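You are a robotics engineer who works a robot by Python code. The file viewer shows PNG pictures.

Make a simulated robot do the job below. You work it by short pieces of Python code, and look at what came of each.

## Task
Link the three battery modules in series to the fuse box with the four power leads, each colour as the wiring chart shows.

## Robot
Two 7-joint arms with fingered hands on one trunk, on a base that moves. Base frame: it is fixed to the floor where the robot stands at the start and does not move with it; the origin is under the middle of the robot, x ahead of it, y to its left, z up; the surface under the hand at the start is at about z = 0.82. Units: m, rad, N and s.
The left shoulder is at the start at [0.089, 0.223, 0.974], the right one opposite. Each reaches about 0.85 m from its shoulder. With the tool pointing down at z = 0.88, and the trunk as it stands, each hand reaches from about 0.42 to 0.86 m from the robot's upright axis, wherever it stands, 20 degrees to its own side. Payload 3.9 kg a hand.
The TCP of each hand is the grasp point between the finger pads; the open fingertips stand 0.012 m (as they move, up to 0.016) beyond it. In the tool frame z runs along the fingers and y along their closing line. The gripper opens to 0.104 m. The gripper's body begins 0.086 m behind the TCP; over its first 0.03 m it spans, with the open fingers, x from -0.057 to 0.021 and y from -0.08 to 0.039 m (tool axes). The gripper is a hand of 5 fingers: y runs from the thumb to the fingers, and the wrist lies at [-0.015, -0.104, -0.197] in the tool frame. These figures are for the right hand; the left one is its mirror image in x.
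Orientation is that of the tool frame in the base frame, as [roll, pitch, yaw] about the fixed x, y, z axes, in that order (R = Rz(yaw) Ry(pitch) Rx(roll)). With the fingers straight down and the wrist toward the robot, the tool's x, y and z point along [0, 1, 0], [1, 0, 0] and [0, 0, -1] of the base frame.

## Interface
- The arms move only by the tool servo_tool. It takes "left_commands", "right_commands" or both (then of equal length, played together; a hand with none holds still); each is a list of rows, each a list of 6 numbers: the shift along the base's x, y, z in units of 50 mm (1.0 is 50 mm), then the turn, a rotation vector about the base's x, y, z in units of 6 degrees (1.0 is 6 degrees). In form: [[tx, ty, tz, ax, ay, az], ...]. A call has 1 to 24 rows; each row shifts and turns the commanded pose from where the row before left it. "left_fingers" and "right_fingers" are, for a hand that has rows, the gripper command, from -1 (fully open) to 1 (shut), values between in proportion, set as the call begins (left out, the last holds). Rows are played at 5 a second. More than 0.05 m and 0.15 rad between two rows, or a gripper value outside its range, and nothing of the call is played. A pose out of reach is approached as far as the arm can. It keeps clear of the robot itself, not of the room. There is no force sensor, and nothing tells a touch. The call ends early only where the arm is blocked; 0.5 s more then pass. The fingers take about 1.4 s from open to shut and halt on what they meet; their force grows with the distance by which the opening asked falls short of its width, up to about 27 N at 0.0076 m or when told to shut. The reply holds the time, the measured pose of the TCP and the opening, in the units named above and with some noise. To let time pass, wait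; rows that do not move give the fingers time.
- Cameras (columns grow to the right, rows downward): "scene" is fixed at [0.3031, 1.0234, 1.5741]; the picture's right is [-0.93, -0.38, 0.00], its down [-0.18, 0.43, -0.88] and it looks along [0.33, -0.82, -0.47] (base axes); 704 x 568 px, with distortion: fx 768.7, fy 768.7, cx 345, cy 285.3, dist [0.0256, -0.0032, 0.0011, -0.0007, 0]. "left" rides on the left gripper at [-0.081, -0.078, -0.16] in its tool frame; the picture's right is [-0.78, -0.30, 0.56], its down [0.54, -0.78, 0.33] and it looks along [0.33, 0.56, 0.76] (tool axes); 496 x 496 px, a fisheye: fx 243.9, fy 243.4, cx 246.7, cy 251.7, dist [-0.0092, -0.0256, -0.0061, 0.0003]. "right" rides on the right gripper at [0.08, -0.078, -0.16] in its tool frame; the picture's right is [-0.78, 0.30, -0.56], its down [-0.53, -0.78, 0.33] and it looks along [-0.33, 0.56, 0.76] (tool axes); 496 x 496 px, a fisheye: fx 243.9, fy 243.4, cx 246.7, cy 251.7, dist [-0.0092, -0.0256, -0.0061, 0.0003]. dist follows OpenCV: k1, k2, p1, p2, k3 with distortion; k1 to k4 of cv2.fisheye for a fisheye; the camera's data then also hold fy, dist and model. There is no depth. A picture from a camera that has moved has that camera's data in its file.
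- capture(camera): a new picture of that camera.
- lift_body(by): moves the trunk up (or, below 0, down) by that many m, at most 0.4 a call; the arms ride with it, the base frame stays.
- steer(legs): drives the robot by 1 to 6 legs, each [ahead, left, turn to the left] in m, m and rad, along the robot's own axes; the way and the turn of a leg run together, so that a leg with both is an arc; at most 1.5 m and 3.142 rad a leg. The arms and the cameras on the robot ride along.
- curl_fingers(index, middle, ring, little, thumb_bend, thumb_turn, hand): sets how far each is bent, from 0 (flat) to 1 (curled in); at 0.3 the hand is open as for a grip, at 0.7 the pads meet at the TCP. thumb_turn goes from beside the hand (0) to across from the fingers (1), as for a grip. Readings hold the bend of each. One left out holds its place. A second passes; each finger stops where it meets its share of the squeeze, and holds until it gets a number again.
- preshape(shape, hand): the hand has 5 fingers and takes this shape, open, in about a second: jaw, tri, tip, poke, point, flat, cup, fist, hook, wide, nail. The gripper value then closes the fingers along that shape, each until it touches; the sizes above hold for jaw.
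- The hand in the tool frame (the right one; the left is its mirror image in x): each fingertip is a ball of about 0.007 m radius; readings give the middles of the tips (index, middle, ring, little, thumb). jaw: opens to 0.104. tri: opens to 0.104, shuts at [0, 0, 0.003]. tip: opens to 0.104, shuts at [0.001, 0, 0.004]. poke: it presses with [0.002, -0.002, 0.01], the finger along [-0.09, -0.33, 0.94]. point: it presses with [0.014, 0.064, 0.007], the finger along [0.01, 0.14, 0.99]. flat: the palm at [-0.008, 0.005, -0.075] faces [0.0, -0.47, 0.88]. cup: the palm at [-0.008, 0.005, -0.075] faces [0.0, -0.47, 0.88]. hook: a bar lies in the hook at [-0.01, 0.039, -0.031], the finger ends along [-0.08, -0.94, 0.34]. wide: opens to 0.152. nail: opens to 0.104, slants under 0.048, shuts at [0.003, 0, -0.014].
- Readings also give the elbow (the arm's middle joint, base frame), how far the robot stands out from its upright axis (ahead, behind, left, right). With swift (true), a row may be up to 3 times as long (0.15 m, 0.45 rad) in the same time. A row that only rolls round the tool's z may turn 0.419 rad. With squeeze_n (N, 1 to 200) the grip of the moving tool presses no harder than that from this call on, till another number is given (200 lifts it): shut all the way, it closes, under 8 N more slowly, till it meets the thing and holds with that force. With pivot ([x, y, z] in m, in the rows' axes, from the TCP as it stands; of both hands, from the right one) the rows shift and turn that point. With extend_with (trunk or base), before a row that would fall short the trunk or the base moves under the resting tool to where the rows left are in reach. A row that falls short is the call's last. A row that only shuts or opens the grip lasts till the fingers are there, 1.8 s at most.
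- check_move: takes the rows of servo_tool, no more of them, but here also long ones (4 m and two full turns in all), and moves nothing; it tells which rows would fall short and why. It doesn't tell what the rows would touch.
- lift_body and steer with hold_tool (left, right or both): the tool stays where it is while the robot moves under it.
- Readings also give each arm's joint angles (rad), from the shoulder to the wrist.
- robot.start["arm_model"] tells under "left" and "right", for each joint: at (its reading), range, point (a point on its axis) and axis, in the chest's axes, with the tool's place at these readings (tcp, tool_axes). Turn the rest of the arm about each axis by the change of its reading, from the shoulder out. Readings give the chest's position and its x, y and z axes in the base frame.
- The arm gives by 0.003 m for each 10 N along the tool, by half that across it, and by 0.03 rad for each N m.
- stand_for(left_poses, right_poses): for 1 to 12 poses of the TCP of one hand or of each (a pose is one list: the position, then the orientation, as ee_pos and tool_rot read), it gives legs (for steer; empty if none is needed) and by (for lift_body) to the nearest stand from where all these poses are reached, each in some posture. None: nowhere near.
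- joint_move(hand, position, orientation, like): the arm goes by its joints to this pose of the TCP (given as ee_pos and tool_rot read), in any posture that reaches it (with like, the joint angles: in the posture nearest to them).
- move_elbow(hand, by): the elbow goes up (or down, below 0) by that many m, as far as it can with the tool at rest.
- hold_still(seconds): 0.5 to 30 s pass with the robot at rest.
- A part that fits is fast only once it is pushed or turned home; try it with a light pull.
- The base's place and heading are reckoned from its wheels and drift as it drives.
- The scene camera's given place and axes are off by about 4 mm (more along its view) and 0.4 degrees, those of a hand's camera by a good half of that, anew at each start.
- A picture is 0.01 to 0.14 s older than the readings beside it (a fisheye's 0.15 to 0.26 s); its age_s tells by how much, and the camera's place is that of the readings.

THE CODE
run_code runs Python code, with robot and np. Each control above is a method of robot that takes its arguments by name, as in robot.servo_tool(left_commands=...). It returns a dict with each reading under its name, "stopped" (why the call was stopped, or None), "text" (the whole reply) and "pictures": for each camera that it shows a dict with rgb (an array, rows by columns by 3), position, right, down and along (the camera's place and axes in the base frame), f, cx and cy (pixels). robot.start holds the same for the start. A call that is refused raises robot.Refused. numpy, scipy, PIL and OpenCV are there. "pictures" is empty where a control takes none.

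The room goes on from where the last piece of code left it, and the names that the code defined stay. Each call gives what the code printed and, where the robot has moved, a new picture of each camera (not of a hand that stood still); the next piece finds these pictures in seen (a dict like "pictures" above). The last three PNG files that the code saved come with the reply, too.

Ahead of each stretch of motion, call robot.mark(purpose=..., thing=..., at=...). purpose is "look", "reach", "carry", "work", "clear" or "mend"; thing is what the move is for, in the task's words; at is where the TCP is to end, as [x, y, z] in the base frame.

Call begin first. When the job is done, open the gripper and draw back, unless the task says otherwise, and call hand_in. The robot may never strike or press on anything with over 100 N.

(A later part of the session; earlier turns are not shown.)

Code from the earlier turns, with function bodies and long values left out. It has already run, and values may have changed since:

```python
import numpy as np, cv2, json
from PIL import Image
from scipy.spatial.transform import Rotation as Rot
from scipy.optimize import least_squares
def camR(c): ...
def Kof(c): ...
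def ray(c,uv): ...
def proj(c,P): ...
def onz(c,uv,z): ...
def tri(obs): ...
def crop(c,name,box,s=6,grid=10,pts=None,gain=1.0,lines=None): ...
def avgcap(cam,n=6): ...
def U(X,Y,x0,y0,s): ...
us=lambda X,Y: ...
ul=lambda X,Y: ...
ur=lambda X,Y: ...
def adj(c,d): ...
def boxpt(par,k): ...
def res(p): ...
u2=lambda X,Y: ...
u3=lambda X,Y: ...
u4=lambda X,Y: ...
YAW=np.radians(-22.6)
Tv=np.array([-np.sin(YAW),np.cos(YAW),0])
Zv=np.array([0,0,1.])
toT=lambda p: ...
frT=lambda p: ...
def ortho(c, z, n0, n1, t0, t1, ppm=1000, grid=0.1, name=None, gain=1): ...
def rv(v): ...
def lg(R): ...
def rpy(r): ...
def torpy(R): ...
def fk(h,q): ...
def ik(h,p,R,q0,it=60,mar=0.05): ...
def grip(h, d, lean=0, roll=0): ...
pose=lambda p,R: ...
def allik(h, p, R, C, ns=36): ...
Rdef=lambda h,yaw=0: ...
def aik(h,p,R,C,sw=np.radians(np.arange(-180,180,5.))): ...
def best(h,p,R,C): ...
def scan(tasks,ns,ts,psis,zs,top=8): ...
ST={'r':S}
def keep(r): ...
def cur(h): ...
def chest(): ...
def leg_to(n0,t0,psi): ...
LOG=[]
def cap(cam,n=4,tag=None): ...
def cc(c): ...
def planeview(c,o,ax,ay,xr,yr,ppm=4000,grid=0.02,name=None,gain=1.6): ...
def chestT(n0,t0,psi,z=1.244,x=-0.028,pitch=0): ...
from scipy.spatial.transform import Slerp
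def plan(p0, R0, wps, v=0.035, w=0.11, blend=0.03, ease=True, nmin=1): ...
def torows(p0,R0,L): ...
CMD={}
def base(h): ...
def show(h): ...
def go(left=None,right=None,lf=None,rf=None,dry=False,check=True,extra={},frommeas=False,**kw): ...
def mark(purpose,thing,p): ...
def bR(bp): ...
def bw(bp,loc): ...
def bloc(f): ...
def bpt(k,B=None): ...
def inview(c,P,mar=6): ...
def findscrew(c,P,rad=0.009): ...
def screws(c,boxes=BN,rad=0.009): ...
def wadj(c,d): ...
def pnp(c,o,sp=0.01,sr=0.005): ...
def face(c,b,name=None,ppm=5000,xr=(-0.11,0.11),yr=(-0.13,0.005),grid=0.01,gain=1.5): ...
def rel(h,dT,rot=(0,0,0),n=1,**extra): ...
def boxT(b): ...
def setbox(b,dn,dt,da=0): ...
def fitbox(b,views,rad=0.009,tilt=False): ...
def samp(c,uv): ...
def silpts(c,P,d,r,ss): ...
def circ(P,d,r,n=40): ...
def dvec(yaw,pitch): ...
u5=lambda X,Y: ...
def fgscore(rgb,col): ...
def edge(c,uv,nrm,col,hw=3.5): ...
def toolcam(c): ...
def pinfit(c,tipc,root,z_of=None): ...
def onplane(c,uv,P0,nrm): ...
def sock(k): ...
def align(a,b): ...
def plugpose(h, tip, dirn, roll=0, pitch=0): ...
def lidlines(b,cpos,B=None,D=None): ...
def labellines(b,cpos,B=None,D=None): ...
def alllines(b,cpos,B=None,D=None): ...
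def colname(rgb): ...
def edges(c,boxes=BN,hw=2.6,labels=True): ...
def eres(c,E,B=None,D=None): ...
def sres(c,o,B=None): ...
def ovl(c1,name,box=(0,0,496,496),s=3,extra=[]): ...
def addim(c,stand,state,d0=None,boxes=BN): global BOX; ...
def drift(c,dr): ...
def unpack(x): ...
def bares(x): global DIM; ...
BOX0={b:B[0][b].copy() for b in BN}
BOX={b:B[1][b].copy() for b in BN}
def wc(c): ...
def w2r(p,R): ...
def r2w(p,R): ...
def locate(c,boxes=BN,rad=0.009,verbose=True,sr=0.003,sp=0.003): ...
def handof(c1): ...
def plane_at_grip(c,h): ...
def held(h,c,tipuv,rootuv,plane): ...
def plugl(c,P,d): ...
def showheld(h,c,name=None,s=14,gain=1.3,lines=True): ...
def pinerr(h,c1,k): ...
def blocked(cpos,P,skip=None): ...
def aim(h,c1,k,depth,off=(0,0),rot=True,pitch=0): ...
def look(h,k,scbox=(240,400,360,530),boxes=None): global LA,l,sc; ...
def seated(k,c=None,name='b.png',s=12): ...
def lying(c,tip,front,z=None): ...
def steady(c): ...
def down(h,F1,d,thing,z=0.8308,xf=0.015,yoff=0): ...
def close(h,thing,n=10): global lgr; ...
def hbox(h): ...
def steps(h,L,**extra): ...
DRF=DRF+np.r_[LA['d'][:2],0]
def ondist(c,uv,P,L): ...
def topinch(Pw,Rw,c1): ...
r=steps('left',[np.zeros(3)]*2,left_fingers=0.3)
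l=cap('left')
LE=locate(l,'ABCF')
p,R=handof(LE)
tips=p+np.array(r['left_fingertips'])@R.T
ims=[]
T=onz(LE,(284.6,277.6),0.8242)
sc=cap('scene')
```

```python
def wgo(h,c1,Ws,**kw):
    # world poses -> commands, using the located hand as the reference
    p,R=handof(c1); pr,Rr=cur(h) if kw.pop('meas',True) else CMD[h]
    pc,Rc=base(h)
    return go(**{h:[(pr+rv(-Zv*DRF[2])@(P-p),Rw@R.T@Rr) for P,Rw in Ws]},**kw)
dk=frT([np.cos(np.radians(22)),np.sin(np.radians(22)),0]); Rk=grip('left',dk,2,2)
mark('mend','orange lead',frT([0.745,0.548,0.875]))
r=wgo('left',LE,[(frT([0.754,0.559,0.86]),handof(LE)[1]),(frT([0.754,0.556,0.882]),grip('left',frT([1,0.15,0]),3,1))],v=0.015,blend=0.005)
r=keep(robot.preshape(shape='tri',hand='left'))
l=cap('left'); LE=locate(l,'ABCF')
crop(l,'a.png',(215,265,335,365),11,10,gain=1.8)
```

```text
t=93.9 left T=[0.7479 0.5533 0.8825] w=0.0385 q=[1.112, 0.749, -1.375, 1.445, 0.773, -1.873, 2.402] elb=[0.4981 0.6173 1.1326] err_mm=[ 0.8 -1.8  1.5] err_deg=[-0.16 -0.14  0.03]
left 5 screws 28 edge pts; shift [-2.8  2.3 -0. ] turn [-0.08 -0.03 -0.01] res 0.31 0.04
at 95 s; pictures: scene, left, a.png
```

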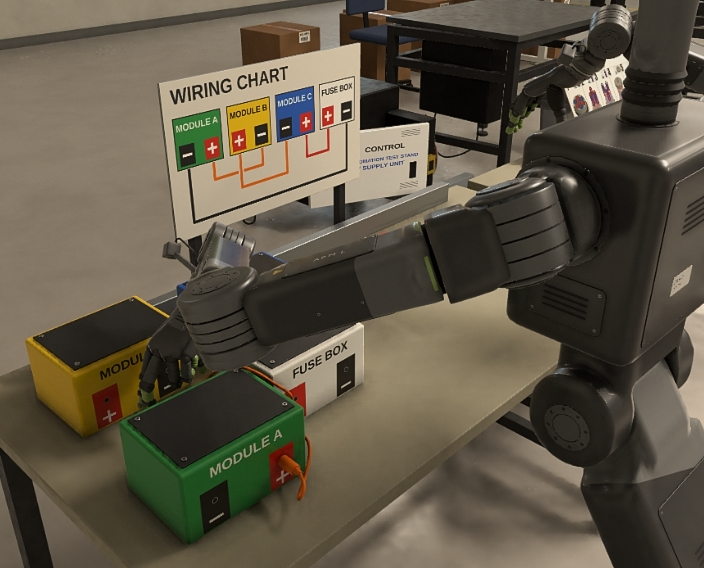

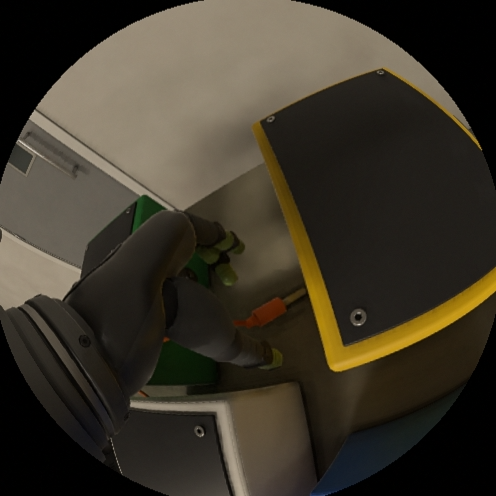

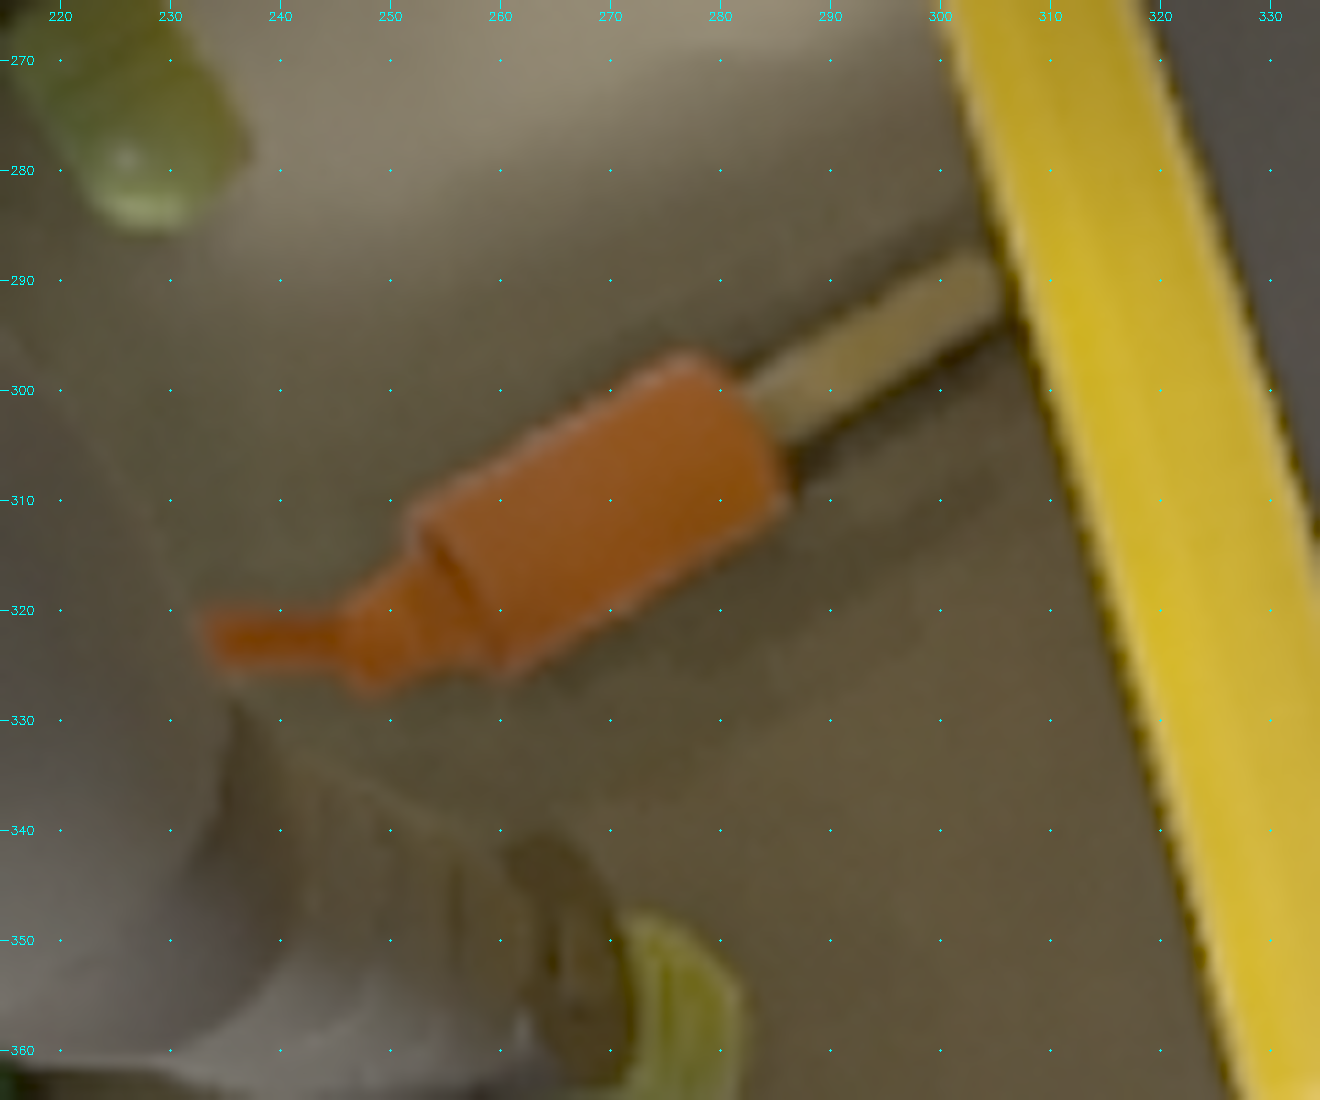

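```python
def fitplug(obs,x0,tipz=None):
    def f(x):
        F=x[:3]; dd=dvec(x[3],x[4]); r=[]
        for c,o,w in obs:
            for k,sv in (('tip',0.029),('front',0),('rear',-0.028)):
                if k in o: r+=list((proj(c,F+dd*sv)-o[k])/w)
        if tipz: r.append(((F+dd*0.029)[2]-tipz)/0.0005)
        return np.array(r)
    s_=least_squares(f,x0,x_scale=[1e-3]*3+[0.03]*2); F=s_.x[:3]; dd=dvec(*s_.x[3:]); print('front',toT(F),'dir',toT(dd),'tip',toT(F+dd*0.029),'mid',toT(F-dd*0.014),s_.fun.round(1)); return F,dd
LE0=locate(LOG[-3] if LOG[-3]['cam']=='left' else LOG[-2],'ABCF'); print(LE0['st']['t'])
F,dd=fitplug([(LE,dict(tip=(304.5,290.0),front=(280.0,304.2),rear=(255.8,318.6)),0.5),(LE0,dict(tip=(284.6,277.6),front=(257.3,295.9)),0.6)],np.r_[frT([0.764,0.553,0.84]),YAW+0.4,-0.55],0.8242)
crop(l,'a.png',(215,265,335,365),11,10,gain=1.8,lines=plugl(LE,F,dd))
```

```text
left 2 screws 22 edge pts; shift [-2.6  2.1 -0.1] turn [-0.12 -0.02 -0.05] res 0.07 0.05
92.3
front [0.7642 0.5534 0.8403] dir [ 0.744   0.3671 -0.5584] tip [0.7858 0.5641 0.8241] mid [0.7538 0.5483 0.8481] [-0.2  0.3  1.4  0.2 -0.9  0.2 -0.3 -0.4 -0.1 -0.3 -0.2]
at 95 s; pictures: a.png
```

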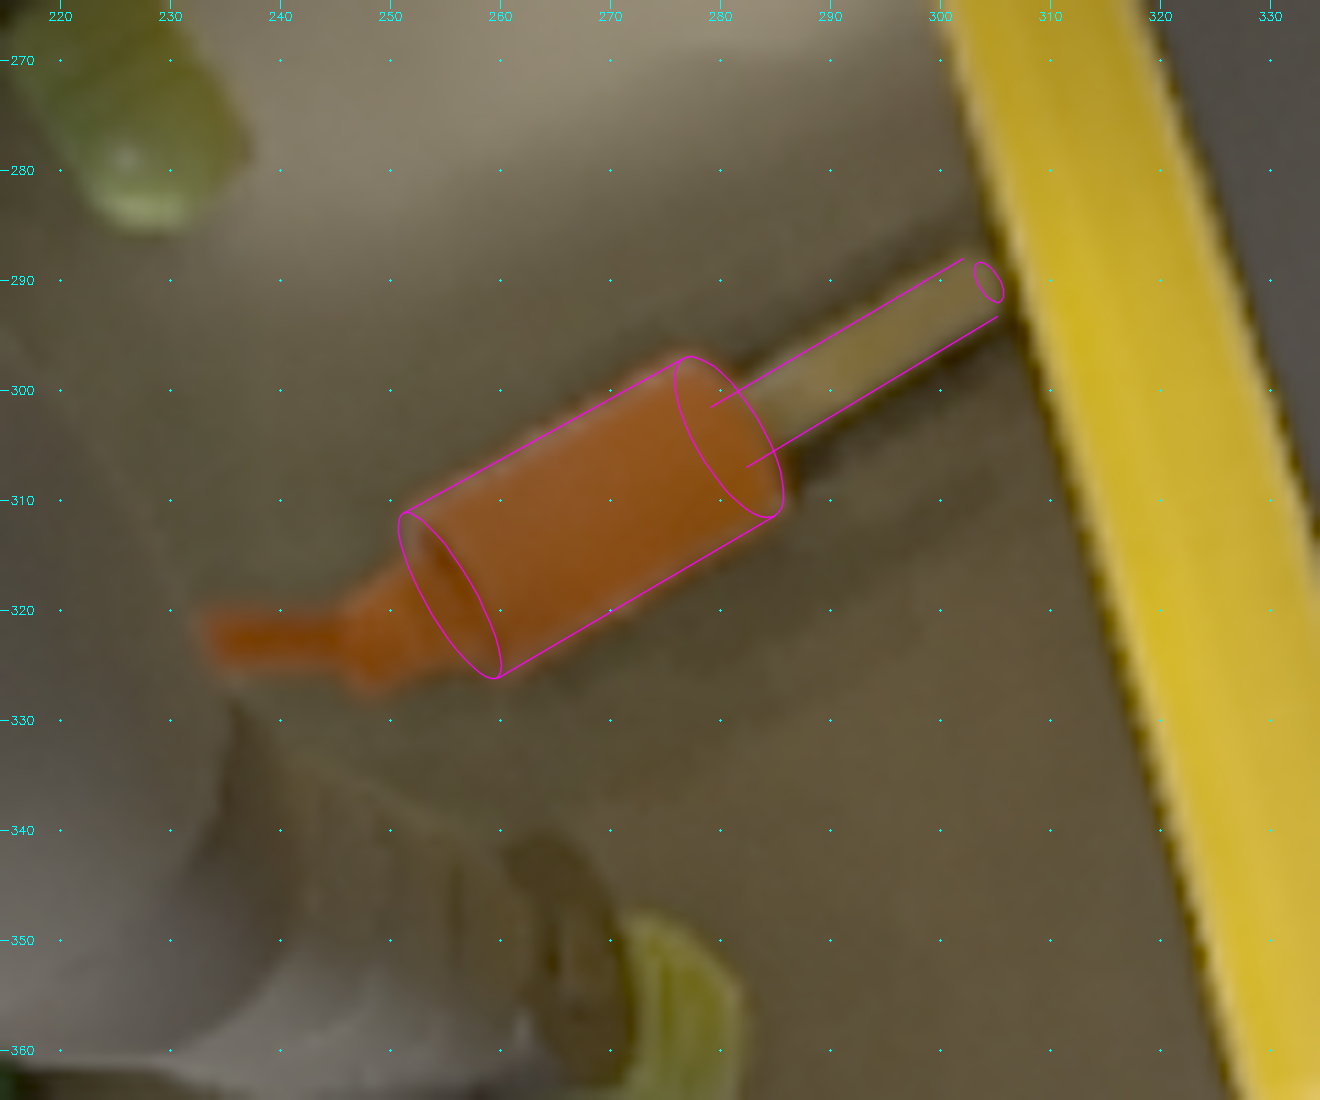

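```python
dk=frT([np.cos(np.radians(20)),np.sin(np.radians(20)),0]); Rk=grip('left',dk,2,1)
mark('mend','orange lead',frT([0.745,0.547,0.842]))
r=wgo('left',LE,[(frT([0.7585,0.5515,0.877]),Rk)],lf=0.87,v=0.002,w=0.04,ease=False,nmin=7)
l=cap('left'); LE=locate(l,'ABCF'); p,R=handof(LE); print(toT(p),r['left_fingertips'])
r=wgo('left',LE,[(frT([0.758,0.5505,0.864]),Rk),(frT([0.751,0.547,0.841]),Rk)],v=0.006,blend=0.003)
l=cap('left'); LE=locate(l,'ABCF'); p,R=handof(LE); print(toT(p),r['left_fingertips'])
crop(l,'a.png',(205,250,325,345),11,10,gain=1.8)
```

```text
t=96.7 left T=[0.7508 0.5504 0.8784] w=0.0111 q=[1.107, 0.661, -1.323, 1.283, 0.819, -1.946, 2.494] elb=[0.5129 0.5948 1.1278] err_mm=[-0.9 -1.2  1.3] err_deg=[-0.08  0.21  0.17]
left 5 screws 27 edge pts; shift [-2.2  1.9  1.5] turn [-0.12 -0.26 -0.27] res 0.45 0.13
[0.7578 0.5506 0.8786] [[-0.0075, 0.0085, 0.0044], [0.0097, 0.0095, 0.003], [0.0247, -0.0068, -0.0566], [0.0363, -0.0079, -0.0633], [0.0003, -0.0134, 0.0018]]
t=99.1 left T=[0.7436 0.5459 0.8421] w=0.0103 q=[1.045, 0.637, -1.33, 1.248, 0.789, -1.89, 2.519] elb=[0.5088 0.5884 1.107 ] err_mm=[-0.4 -0.8  1.3] err_deg=[ 0.15 -0.04 -0.31]
left 1 screws 26 edge pts; shift [-2.7  1.6  0.3] turn [-0.04  0.02 -0.02] res 0.12 0.09
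[0.7504 0.5456 0.8421] [[-0.0075, 0.0102, 0.0035], [0.0096, 0.0121, 0.0038], [0.0254, -0.0065, -0.0547], [0.0363, -0.0082, -0.061], [-0.0006, -0.0123, 0.0032]]
at 99 s; pictures: scene, left, a.png
```

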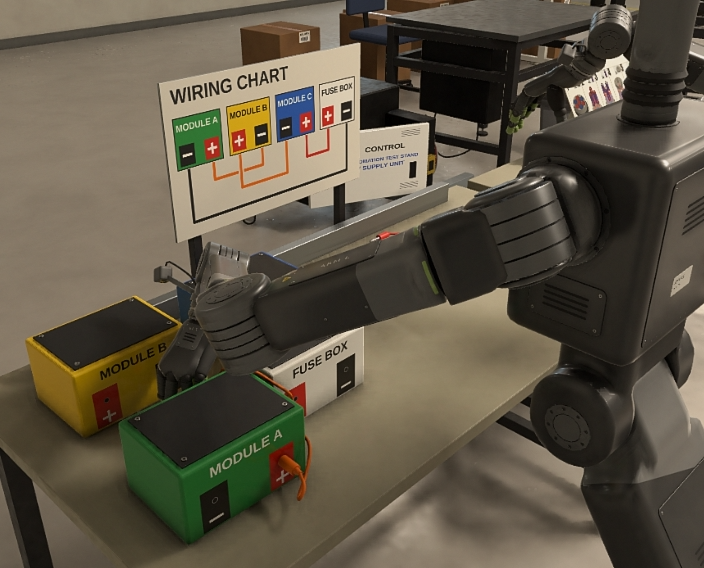

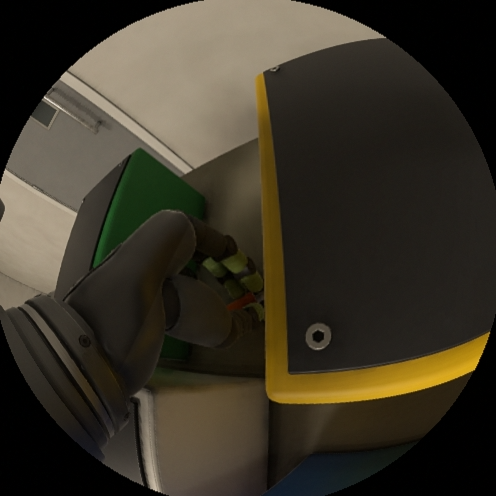

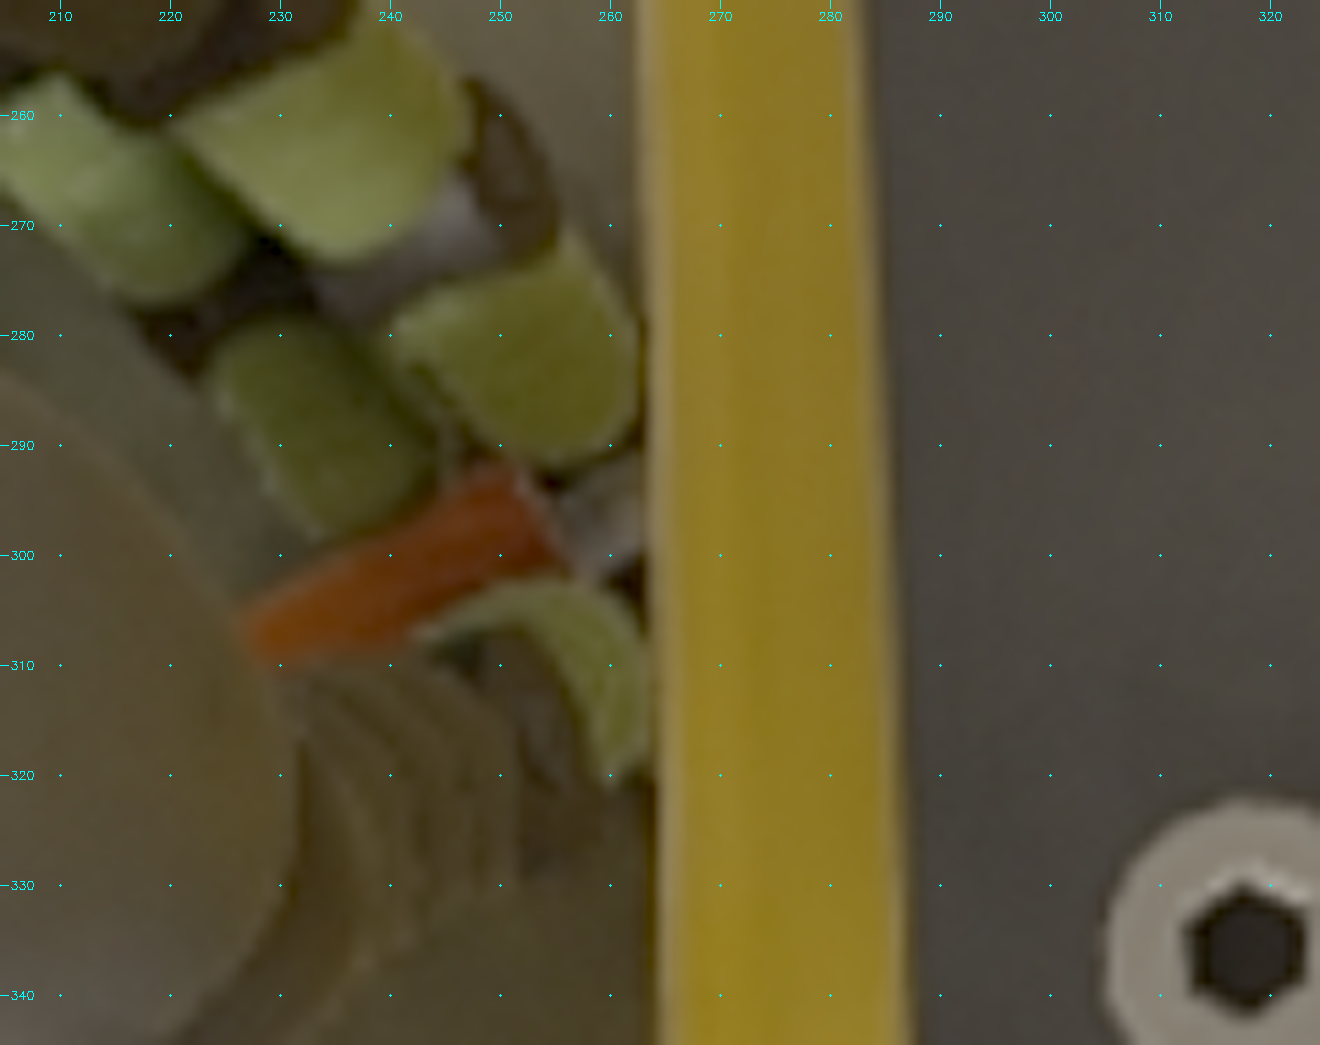

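```python
Rp=rv(Tv*np.radians(24))@Rdef('left')
p,R=base('left'); Rm=Slerp([0,1],Rot.from_matrix([R,Rp]))
mark('clear','orange lead',p+Zv*0.12)
r=go(left=[(p+frT([0.002,0.003,0.03]),R),(p+frT([0.0,0.003,0.10]),Rm(0.1).as_matrix()),(frT([0.73,0.50,1.02]),Rm(0.45).as_matrix())],lf=0.3,v=0.025,blend=0.02)
mark('reach','fuse box',frT([0.713,0.391,0.985]))
r=keep(robot.preshape(shape='jaw',hand='left'))
r=go(left=[(frT([0.715,0.41,1.01]),Rp),(frT([0.713,0.391,0.985]),Rp)],blend=0.02)
l=cap('left'); sc=cap('scene'); LE=locate(l,'ABCF'); p,R=handof(LE); print(toT(p),toT(p+np.array(r['left_fingertips'])@R.T),boxT('F'),boxT('C'))
crop(sc,'b.png',(130,240,380,520),5,0,gain=1.4)
```

```text
t=102.5 left T=[0.7295 0.4993 1.0211] w=0.0352 q=[1.52, 0.892, -1.531, 1.759, 1.103, -1.824, 1.85] elb=[0.4876 0.6535 1.2325] err_mm=[-0.5 -0.7  1.1] err_deg=[ 0.49 -0.02 -0.2 ]
t=106.6 left T=[0.7129 0.3904 0.9846] w=0.096 q=[1.438, 0.831, -1.504, 1.77, 1.286, -1.422, 0.956] elb=[0.5029 0.64   1.215 ] err_mm=[-0.1 -0.6 -0.4] err_deg=[ 0.11 -0.02  0.27]
left 13 screws 135 edge pts; shift [-4.5  0.   0.3] turn [ 0.05 -0.01 -0.01] res 0.36 0.1
[0.7183 0.3898 0.9862] [[0.7704 0.383  0.9595]
 [0.7708 0.4009 0.9584]
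 [0.7721 0.417  0.9626]
 [0.7783 0.4329 0.98  ]
 [0.6629 0.3901 1.0093]] F: centre [0.684  0.3804] moved [0. 0.] mm turned 0.00 C: centre [0.8674 0.316 ] moved [0. 0.] mm turned 0.00
at 109 s; pictures: scene, left, b.png
```

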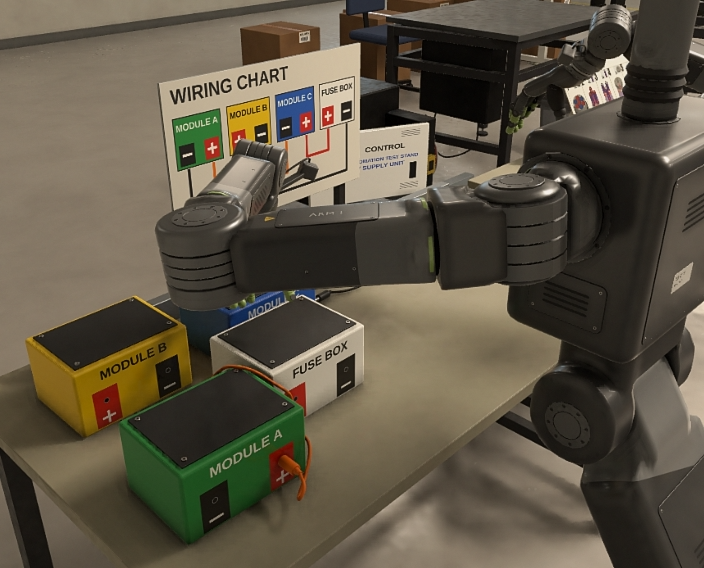

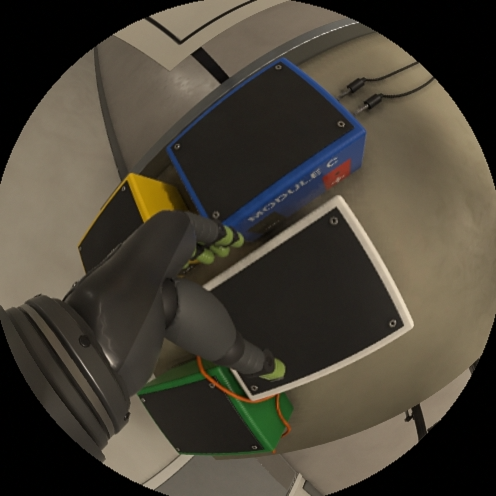

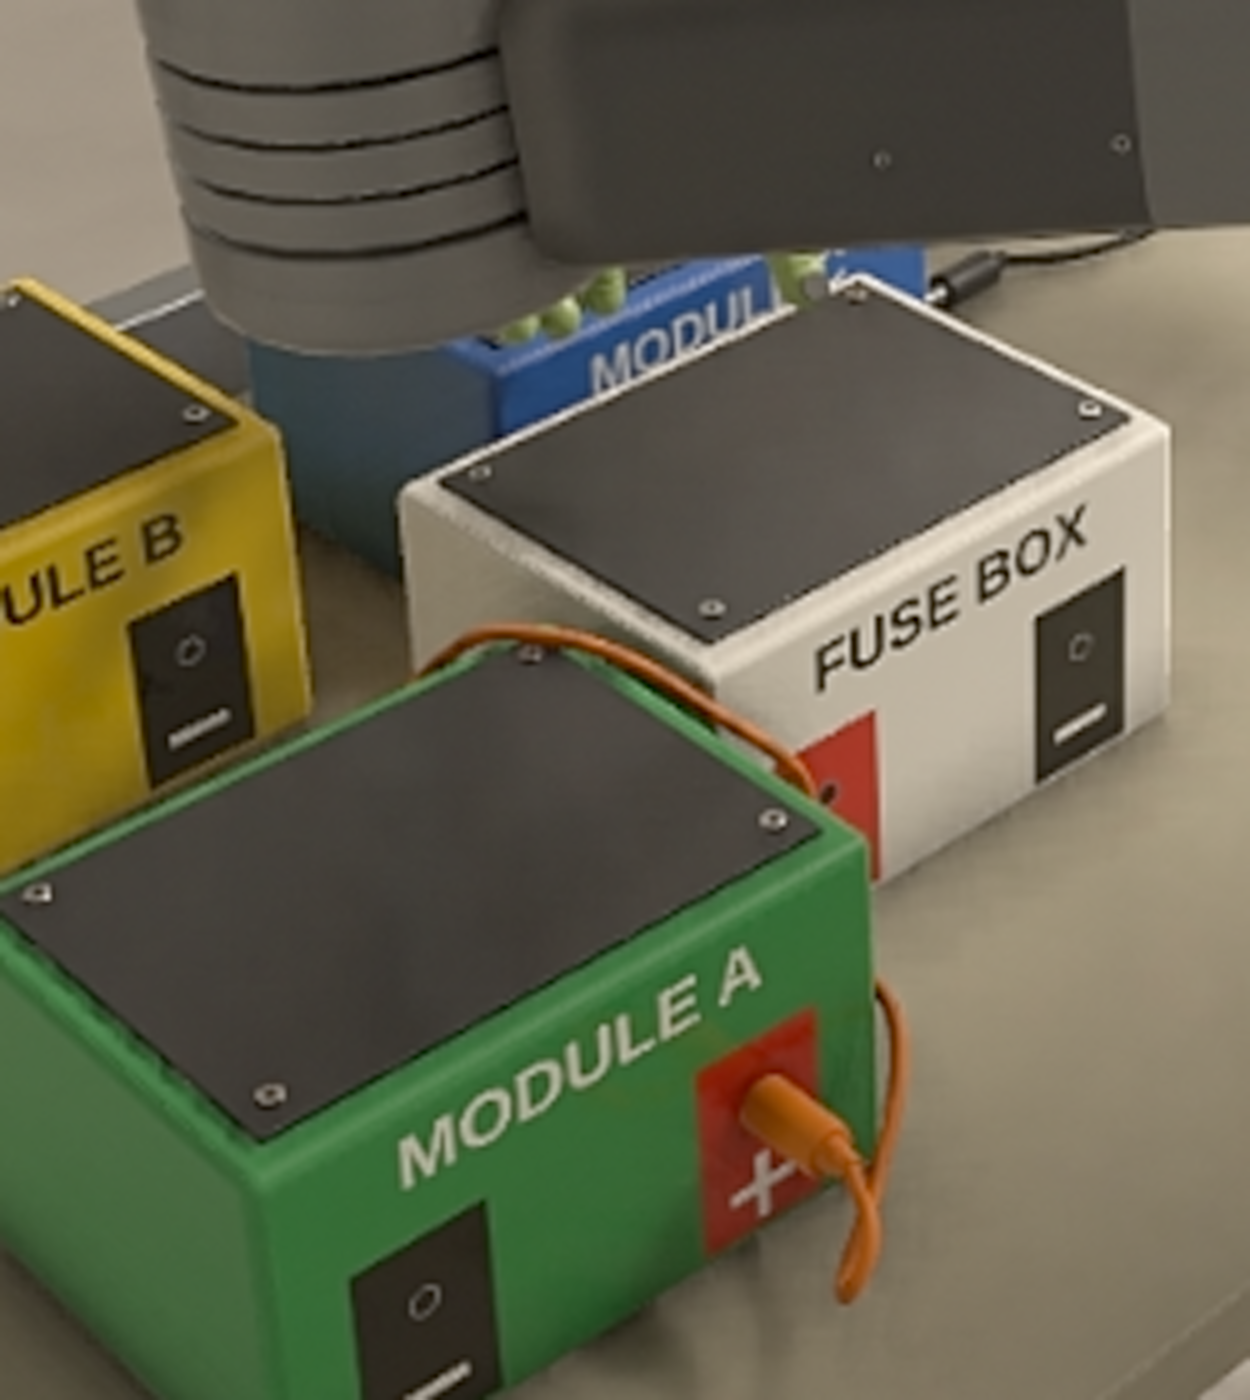

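```python
sc=cap('scene'); l=cap('left')
from PIL import Image
Image.fromarray(np.clip(sc['rgb'],0,255).astype(np.uint8)).resize((1408,1136),Image.LANCZOS).save('s.png')
Image.fromarray(np.clip(l['rgb'],0,255).astype(np.uint8)).resize((992,992),Image.LANCZOS).save('l.png')
print(DRF, BOX, BOX0)
```

```text
<lambda> (h, yaw=0)
[ 0.0076 -0.001  -0.0056] {'A': array([ 0.7793,  0.3191, -0.4277]), 'B': array([ 1.0435,  0.1963, -0.3888]), 'C': array([ 0.9222, -0.0416, -0.3938]), 'F': array([ 0.7776,  0.0884, -0.3949])} {'A': array([ 0.8179,  0.3032, -0.3956]), 'B': array([ 1.0435,  0.1963, -0.3888]), 'C': array([ 0.9222, -0.0416, -0.3938]), 'F': array([ 0.7776,  0.0884, -0.3949])}
at 113 s; pictures: s.png, l.png
```

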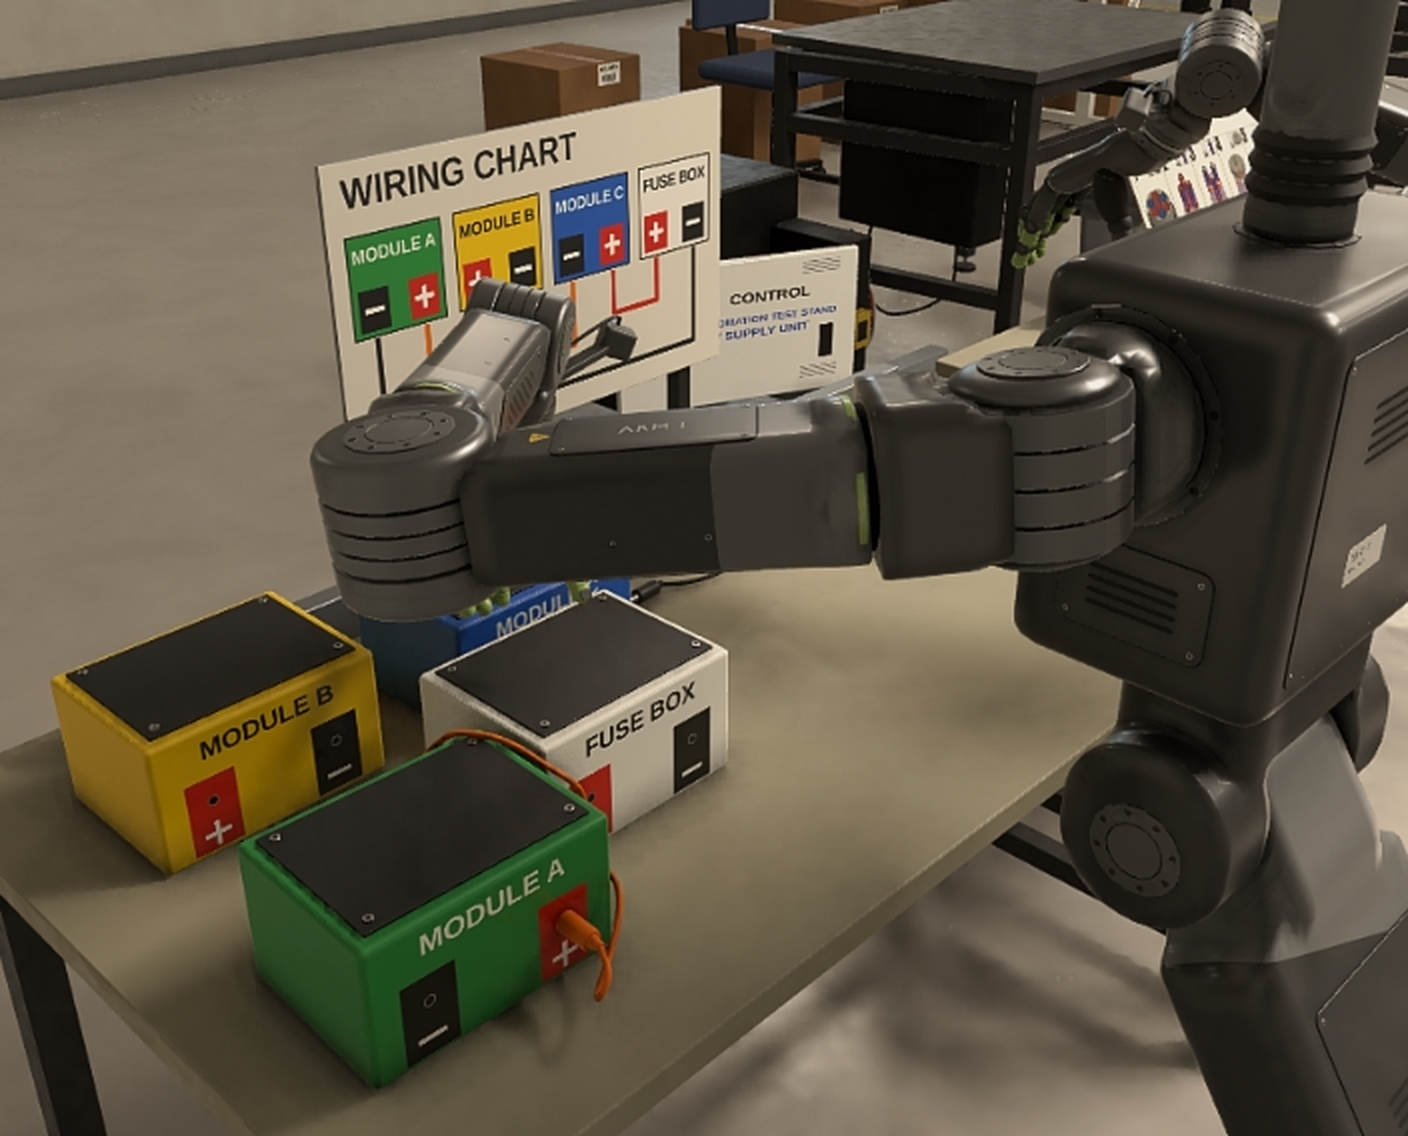

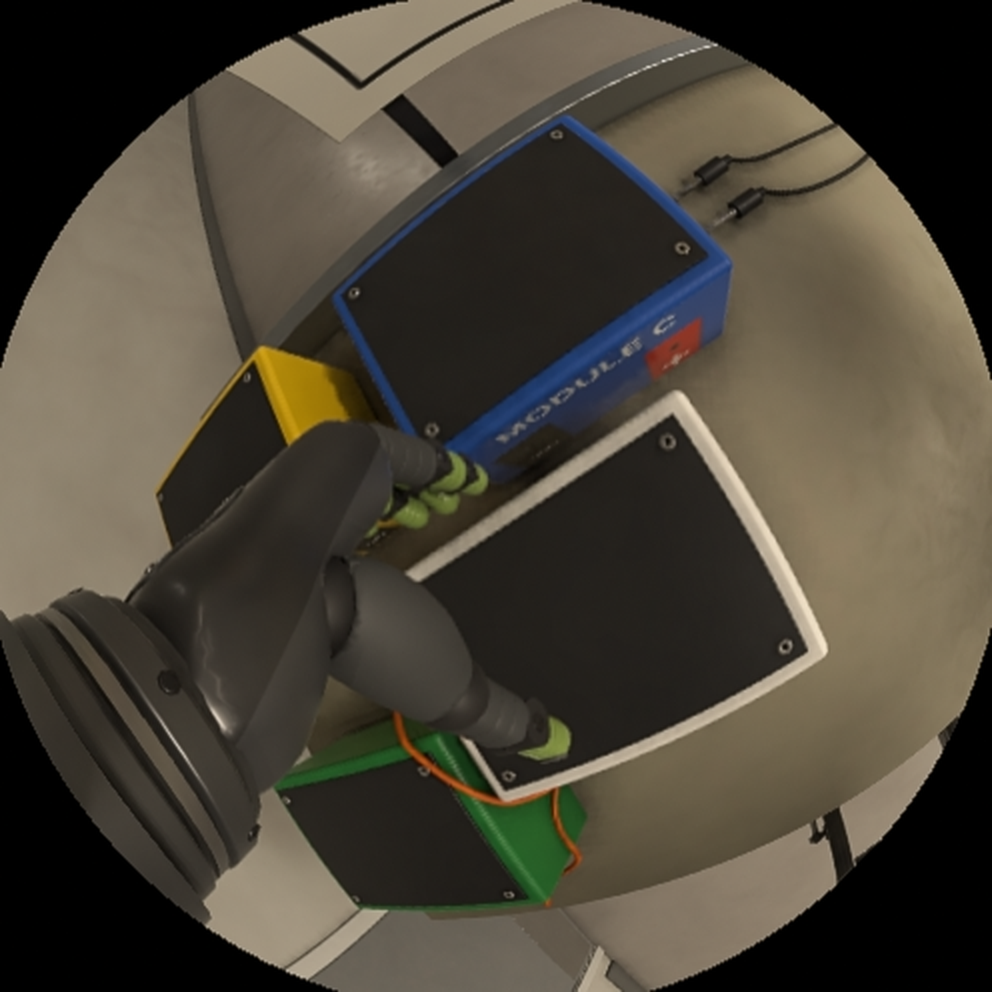

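```python
LA=locate(l,'CF',sp=0.008,sr=0.008)
p,R=handof(LA); print(toT(p)); 
for tp in ST['r']['left_fingertips']: print(toT(p+R@np.array(tp)))
print(CMD.keys()); show('left')
pc,Rc=base('left'); pe=pc.copy(); pe[2]=0.931
mark('reach','fuse box',pe)
go(left=[(pe,Rc)],v=0.012)
l=cap('left'); LA=locate(l,'CF',sp=0.008,sr=0.008); p,R=handof(LA); print(toT(p)); print(ST['r']['left_fingertips'])
```

```text
left 7 screws 98 edge pts; shift [-4.   0.1  0.1] turn [ 0.07 -0.06 -0.04] res 0.34 0.11
[0.7188 0.3893 0.9856]
[0.7708 0.3825 0.9591]
[0.7713 0.4004 0.9579]
[0.7725 0.4165 0.9622]
[0.7787 0.4325 0.9795]
[0.6632 0.3895 1.0087]
dict_keys(['left'])
t=106.6 left T=[0.7129 0.3904 0.9846] w=0.096 q=[1.438, 0.831, -1.504, 1.77, 1.286, -1.422, 0.956] elb=[0.5029 0.64   1.215 ] err_mm=[-0.1 -0.6 -0.4] err_deg=[ 0.11 -0.02  0.27]
t=114.9 left T=[0.7121 0.39   0.9351] w=0.0963 q=[1.367, 0.824, -1.567, 1.756, 1.194, -1.312, 0.99] elb=[0.5018 0.6381 1.1929] err_mm=[-0.9 -1.   4.1] err_deg=[ 0.18 -1.45  0.32]
left 7 screws 98 edge pts; shift [-3.2  0.7  1. ] turn [-0.01 -0.01  0.09] res 0.4 0.09
[0.7161 0.3894 0.9349]
[[-0.0067, 0.0584, 0.0032], [0.0113, 0.0562, 0.0055], [0.0273, 0.0586, -0.0002], [0.0433, 0.0572, -0.0185], [0.0001, -0.0601, 0.0014]]
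at 116 s; pictures: scene, left
```

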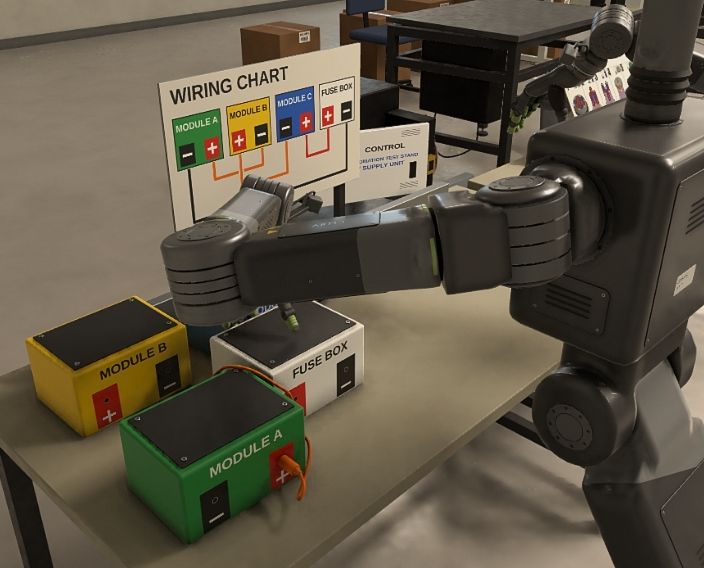

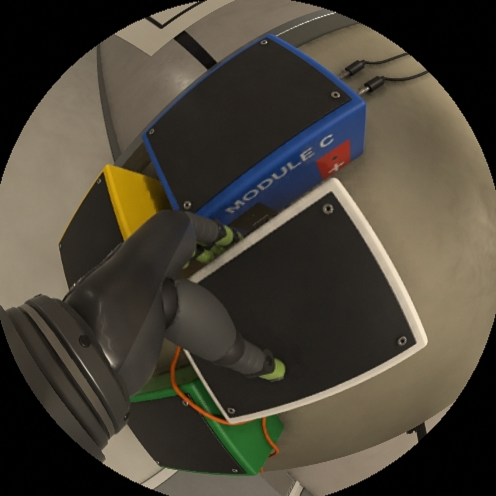

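```python
mark('work','fuse box',frT([0.615,0.37,0.939]))
steps('left',[frT([-0.004,0,0.002]),frT([-0.005,0,0.003]),frT([-0.005,-0.001,0.002]),frT([-0.005,-0.001,0.001]),frT([-0.004,-0.001,0])])
print(ST['r']['left_fingertips'])
def fF(b='F'):
    global l,sc,LA
    l=cap('left'); sc=cap('scene'); LA=locate(l,'BC',sp=0.008,sr=0.008); fitbox(b,[cc(sc),LA],tilt=True); print('hand',toT(handof(LA)[0]))
setbox('F',-0.005,0); fF()
```

```text
t=117.9 left T=[0.6989 0.3896 0.9386] w=0.0962 q=[1.368, 0.857, -1.56, 1.833, 1.196, -1.342, 1.028] elb=[0.4959 0.6432 1.1977] err_mm=[ 8.9  1.6 -0.4] err_deg=[ 0.17 -0.42  0.38]
[[-0.0052, 0.0642, 0.0007], [0.0113, 0.0652, 0.0019], [0.028, 0.0635, -0.0005], [0.0433, 0.0572, -0.0185], [0.0001, -0.0601, 0.0014]]
left 6 screws 70 edge pts; shift [-3.8  1.8  1.4] turn [-0.18 -0.04 -0.1 ] res 0.63 0.08
F: centre [0.6821 0.3811] moved [-1.8  0.7] mm turned 0.27 tilt 0.05 [3, 3] rms 0.3477809939851684
hand [0.7036 0.3898 0.9384]
at 118 s; pictures: scene, right, left
```

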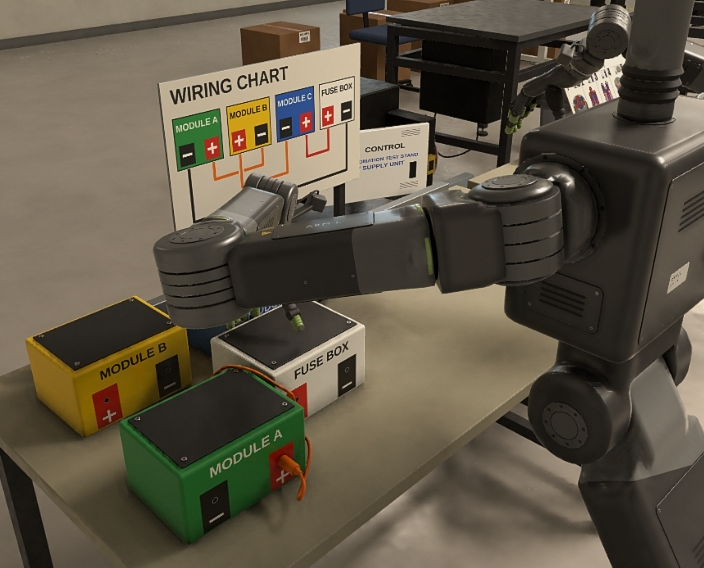

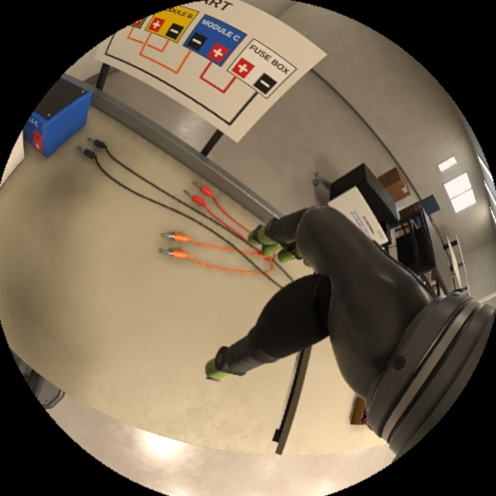

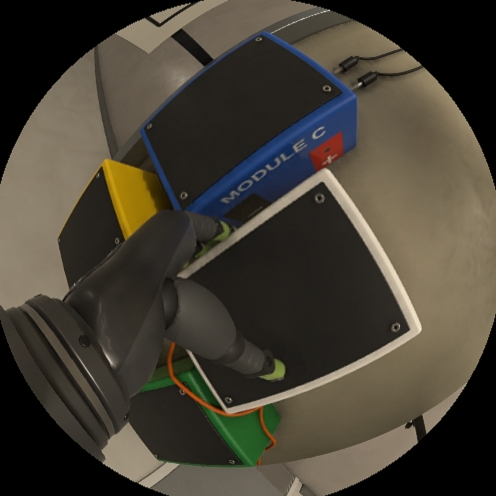

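```python
steps('left',[frT([-0.003,-0.0007,0.0005])]*2+[frT([-0.004,-0.001,0])]*6)
print(ST['r']['left_fingertips'])
setbox('F',-0.030,-0.005); fF()
```

```text
t=120.2 left T=[0.6664 0.3808 0.94  ] w=0.0962 q=[1.356, 0.89, -1.559, 1.957, 1.164, -1.367, 1.115] elb=[0.4844 0.6555 1.197 ] err_mm=[ 6.4  0.2 -0. ] err_deg=[ 0.12 -0.59  0.32]
[[-0.0064, 0.0583, 0.0024], [0.011, 0.0593, 0.0042], [0.027, 0.0595, -0.0005], [0.0433, 0.0572, -0.0185], [0.0001, -0.0601, 0.0014]]
left 6 screws 82 edge pts; shift [-5.1  1.4  0. ] turn [-0.11 -0.14 -0.14] res 0.5 0.08
F: centre [0.6515 0.3787] moved [-32.5  -1.7] mm turned 1.84 tilt -0.34 [3, 1] rms 1.3493145298063913
hand [0.6722 0.3816 0.9401]
at 120 s; pictures: scene, left
```

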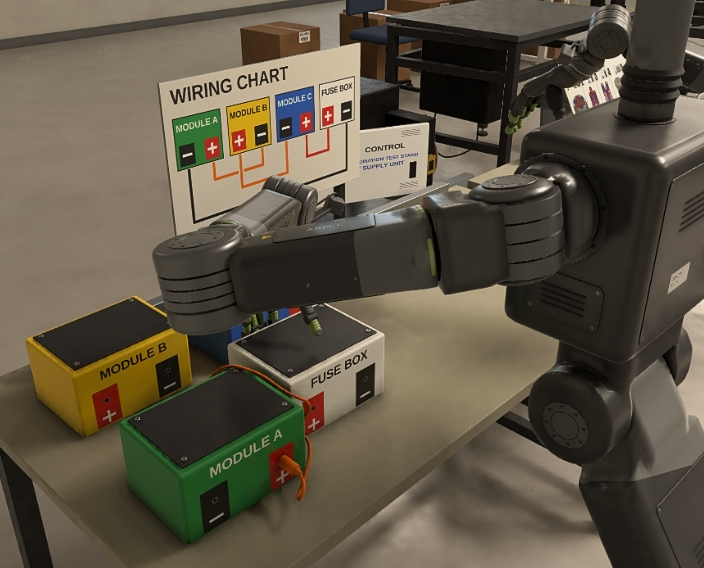

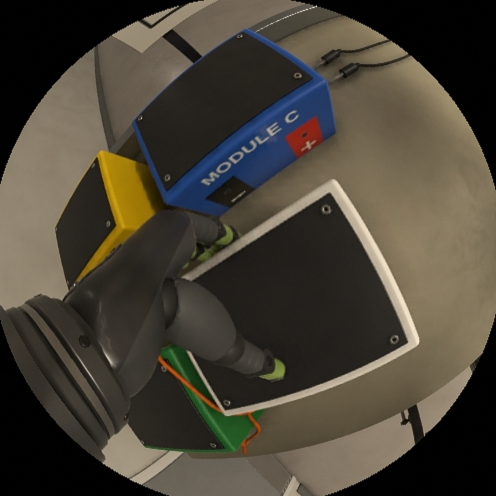

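```python
setbox('F',-0.037,-0.006,0); fitbox('F',[cc(sc),LA],rad=0.012,tilt=True); fitbox('F',[cc(sc),LA],tilt=True)
pts=[bpt('F_'+k) for k in ('BL','BR','FL','FR')]
crop(sc,'a.png',(190,290,400,520),5,0,pts=[proj(cc(sc),p) for p in pts],gain=1.3)
crop(l,'b.png',(120,160,440,470),3,0,pts=[proj(LA,p) for p in pts],gain=1.3)
```

```text
F: centre [0.6448 0.3757] moved [-39.1  -4.8] mm turned -1.98 tilt 0.07 [4, 3] rms 0.19585793330514858
F: centre [0.6447 0.3756] moved [-39.3  -4.8] mm turned -1.98 tilt 0.13 [4, 3] rms 0.19071876039970123
at 120 s; pictures: a.png, b.png
```

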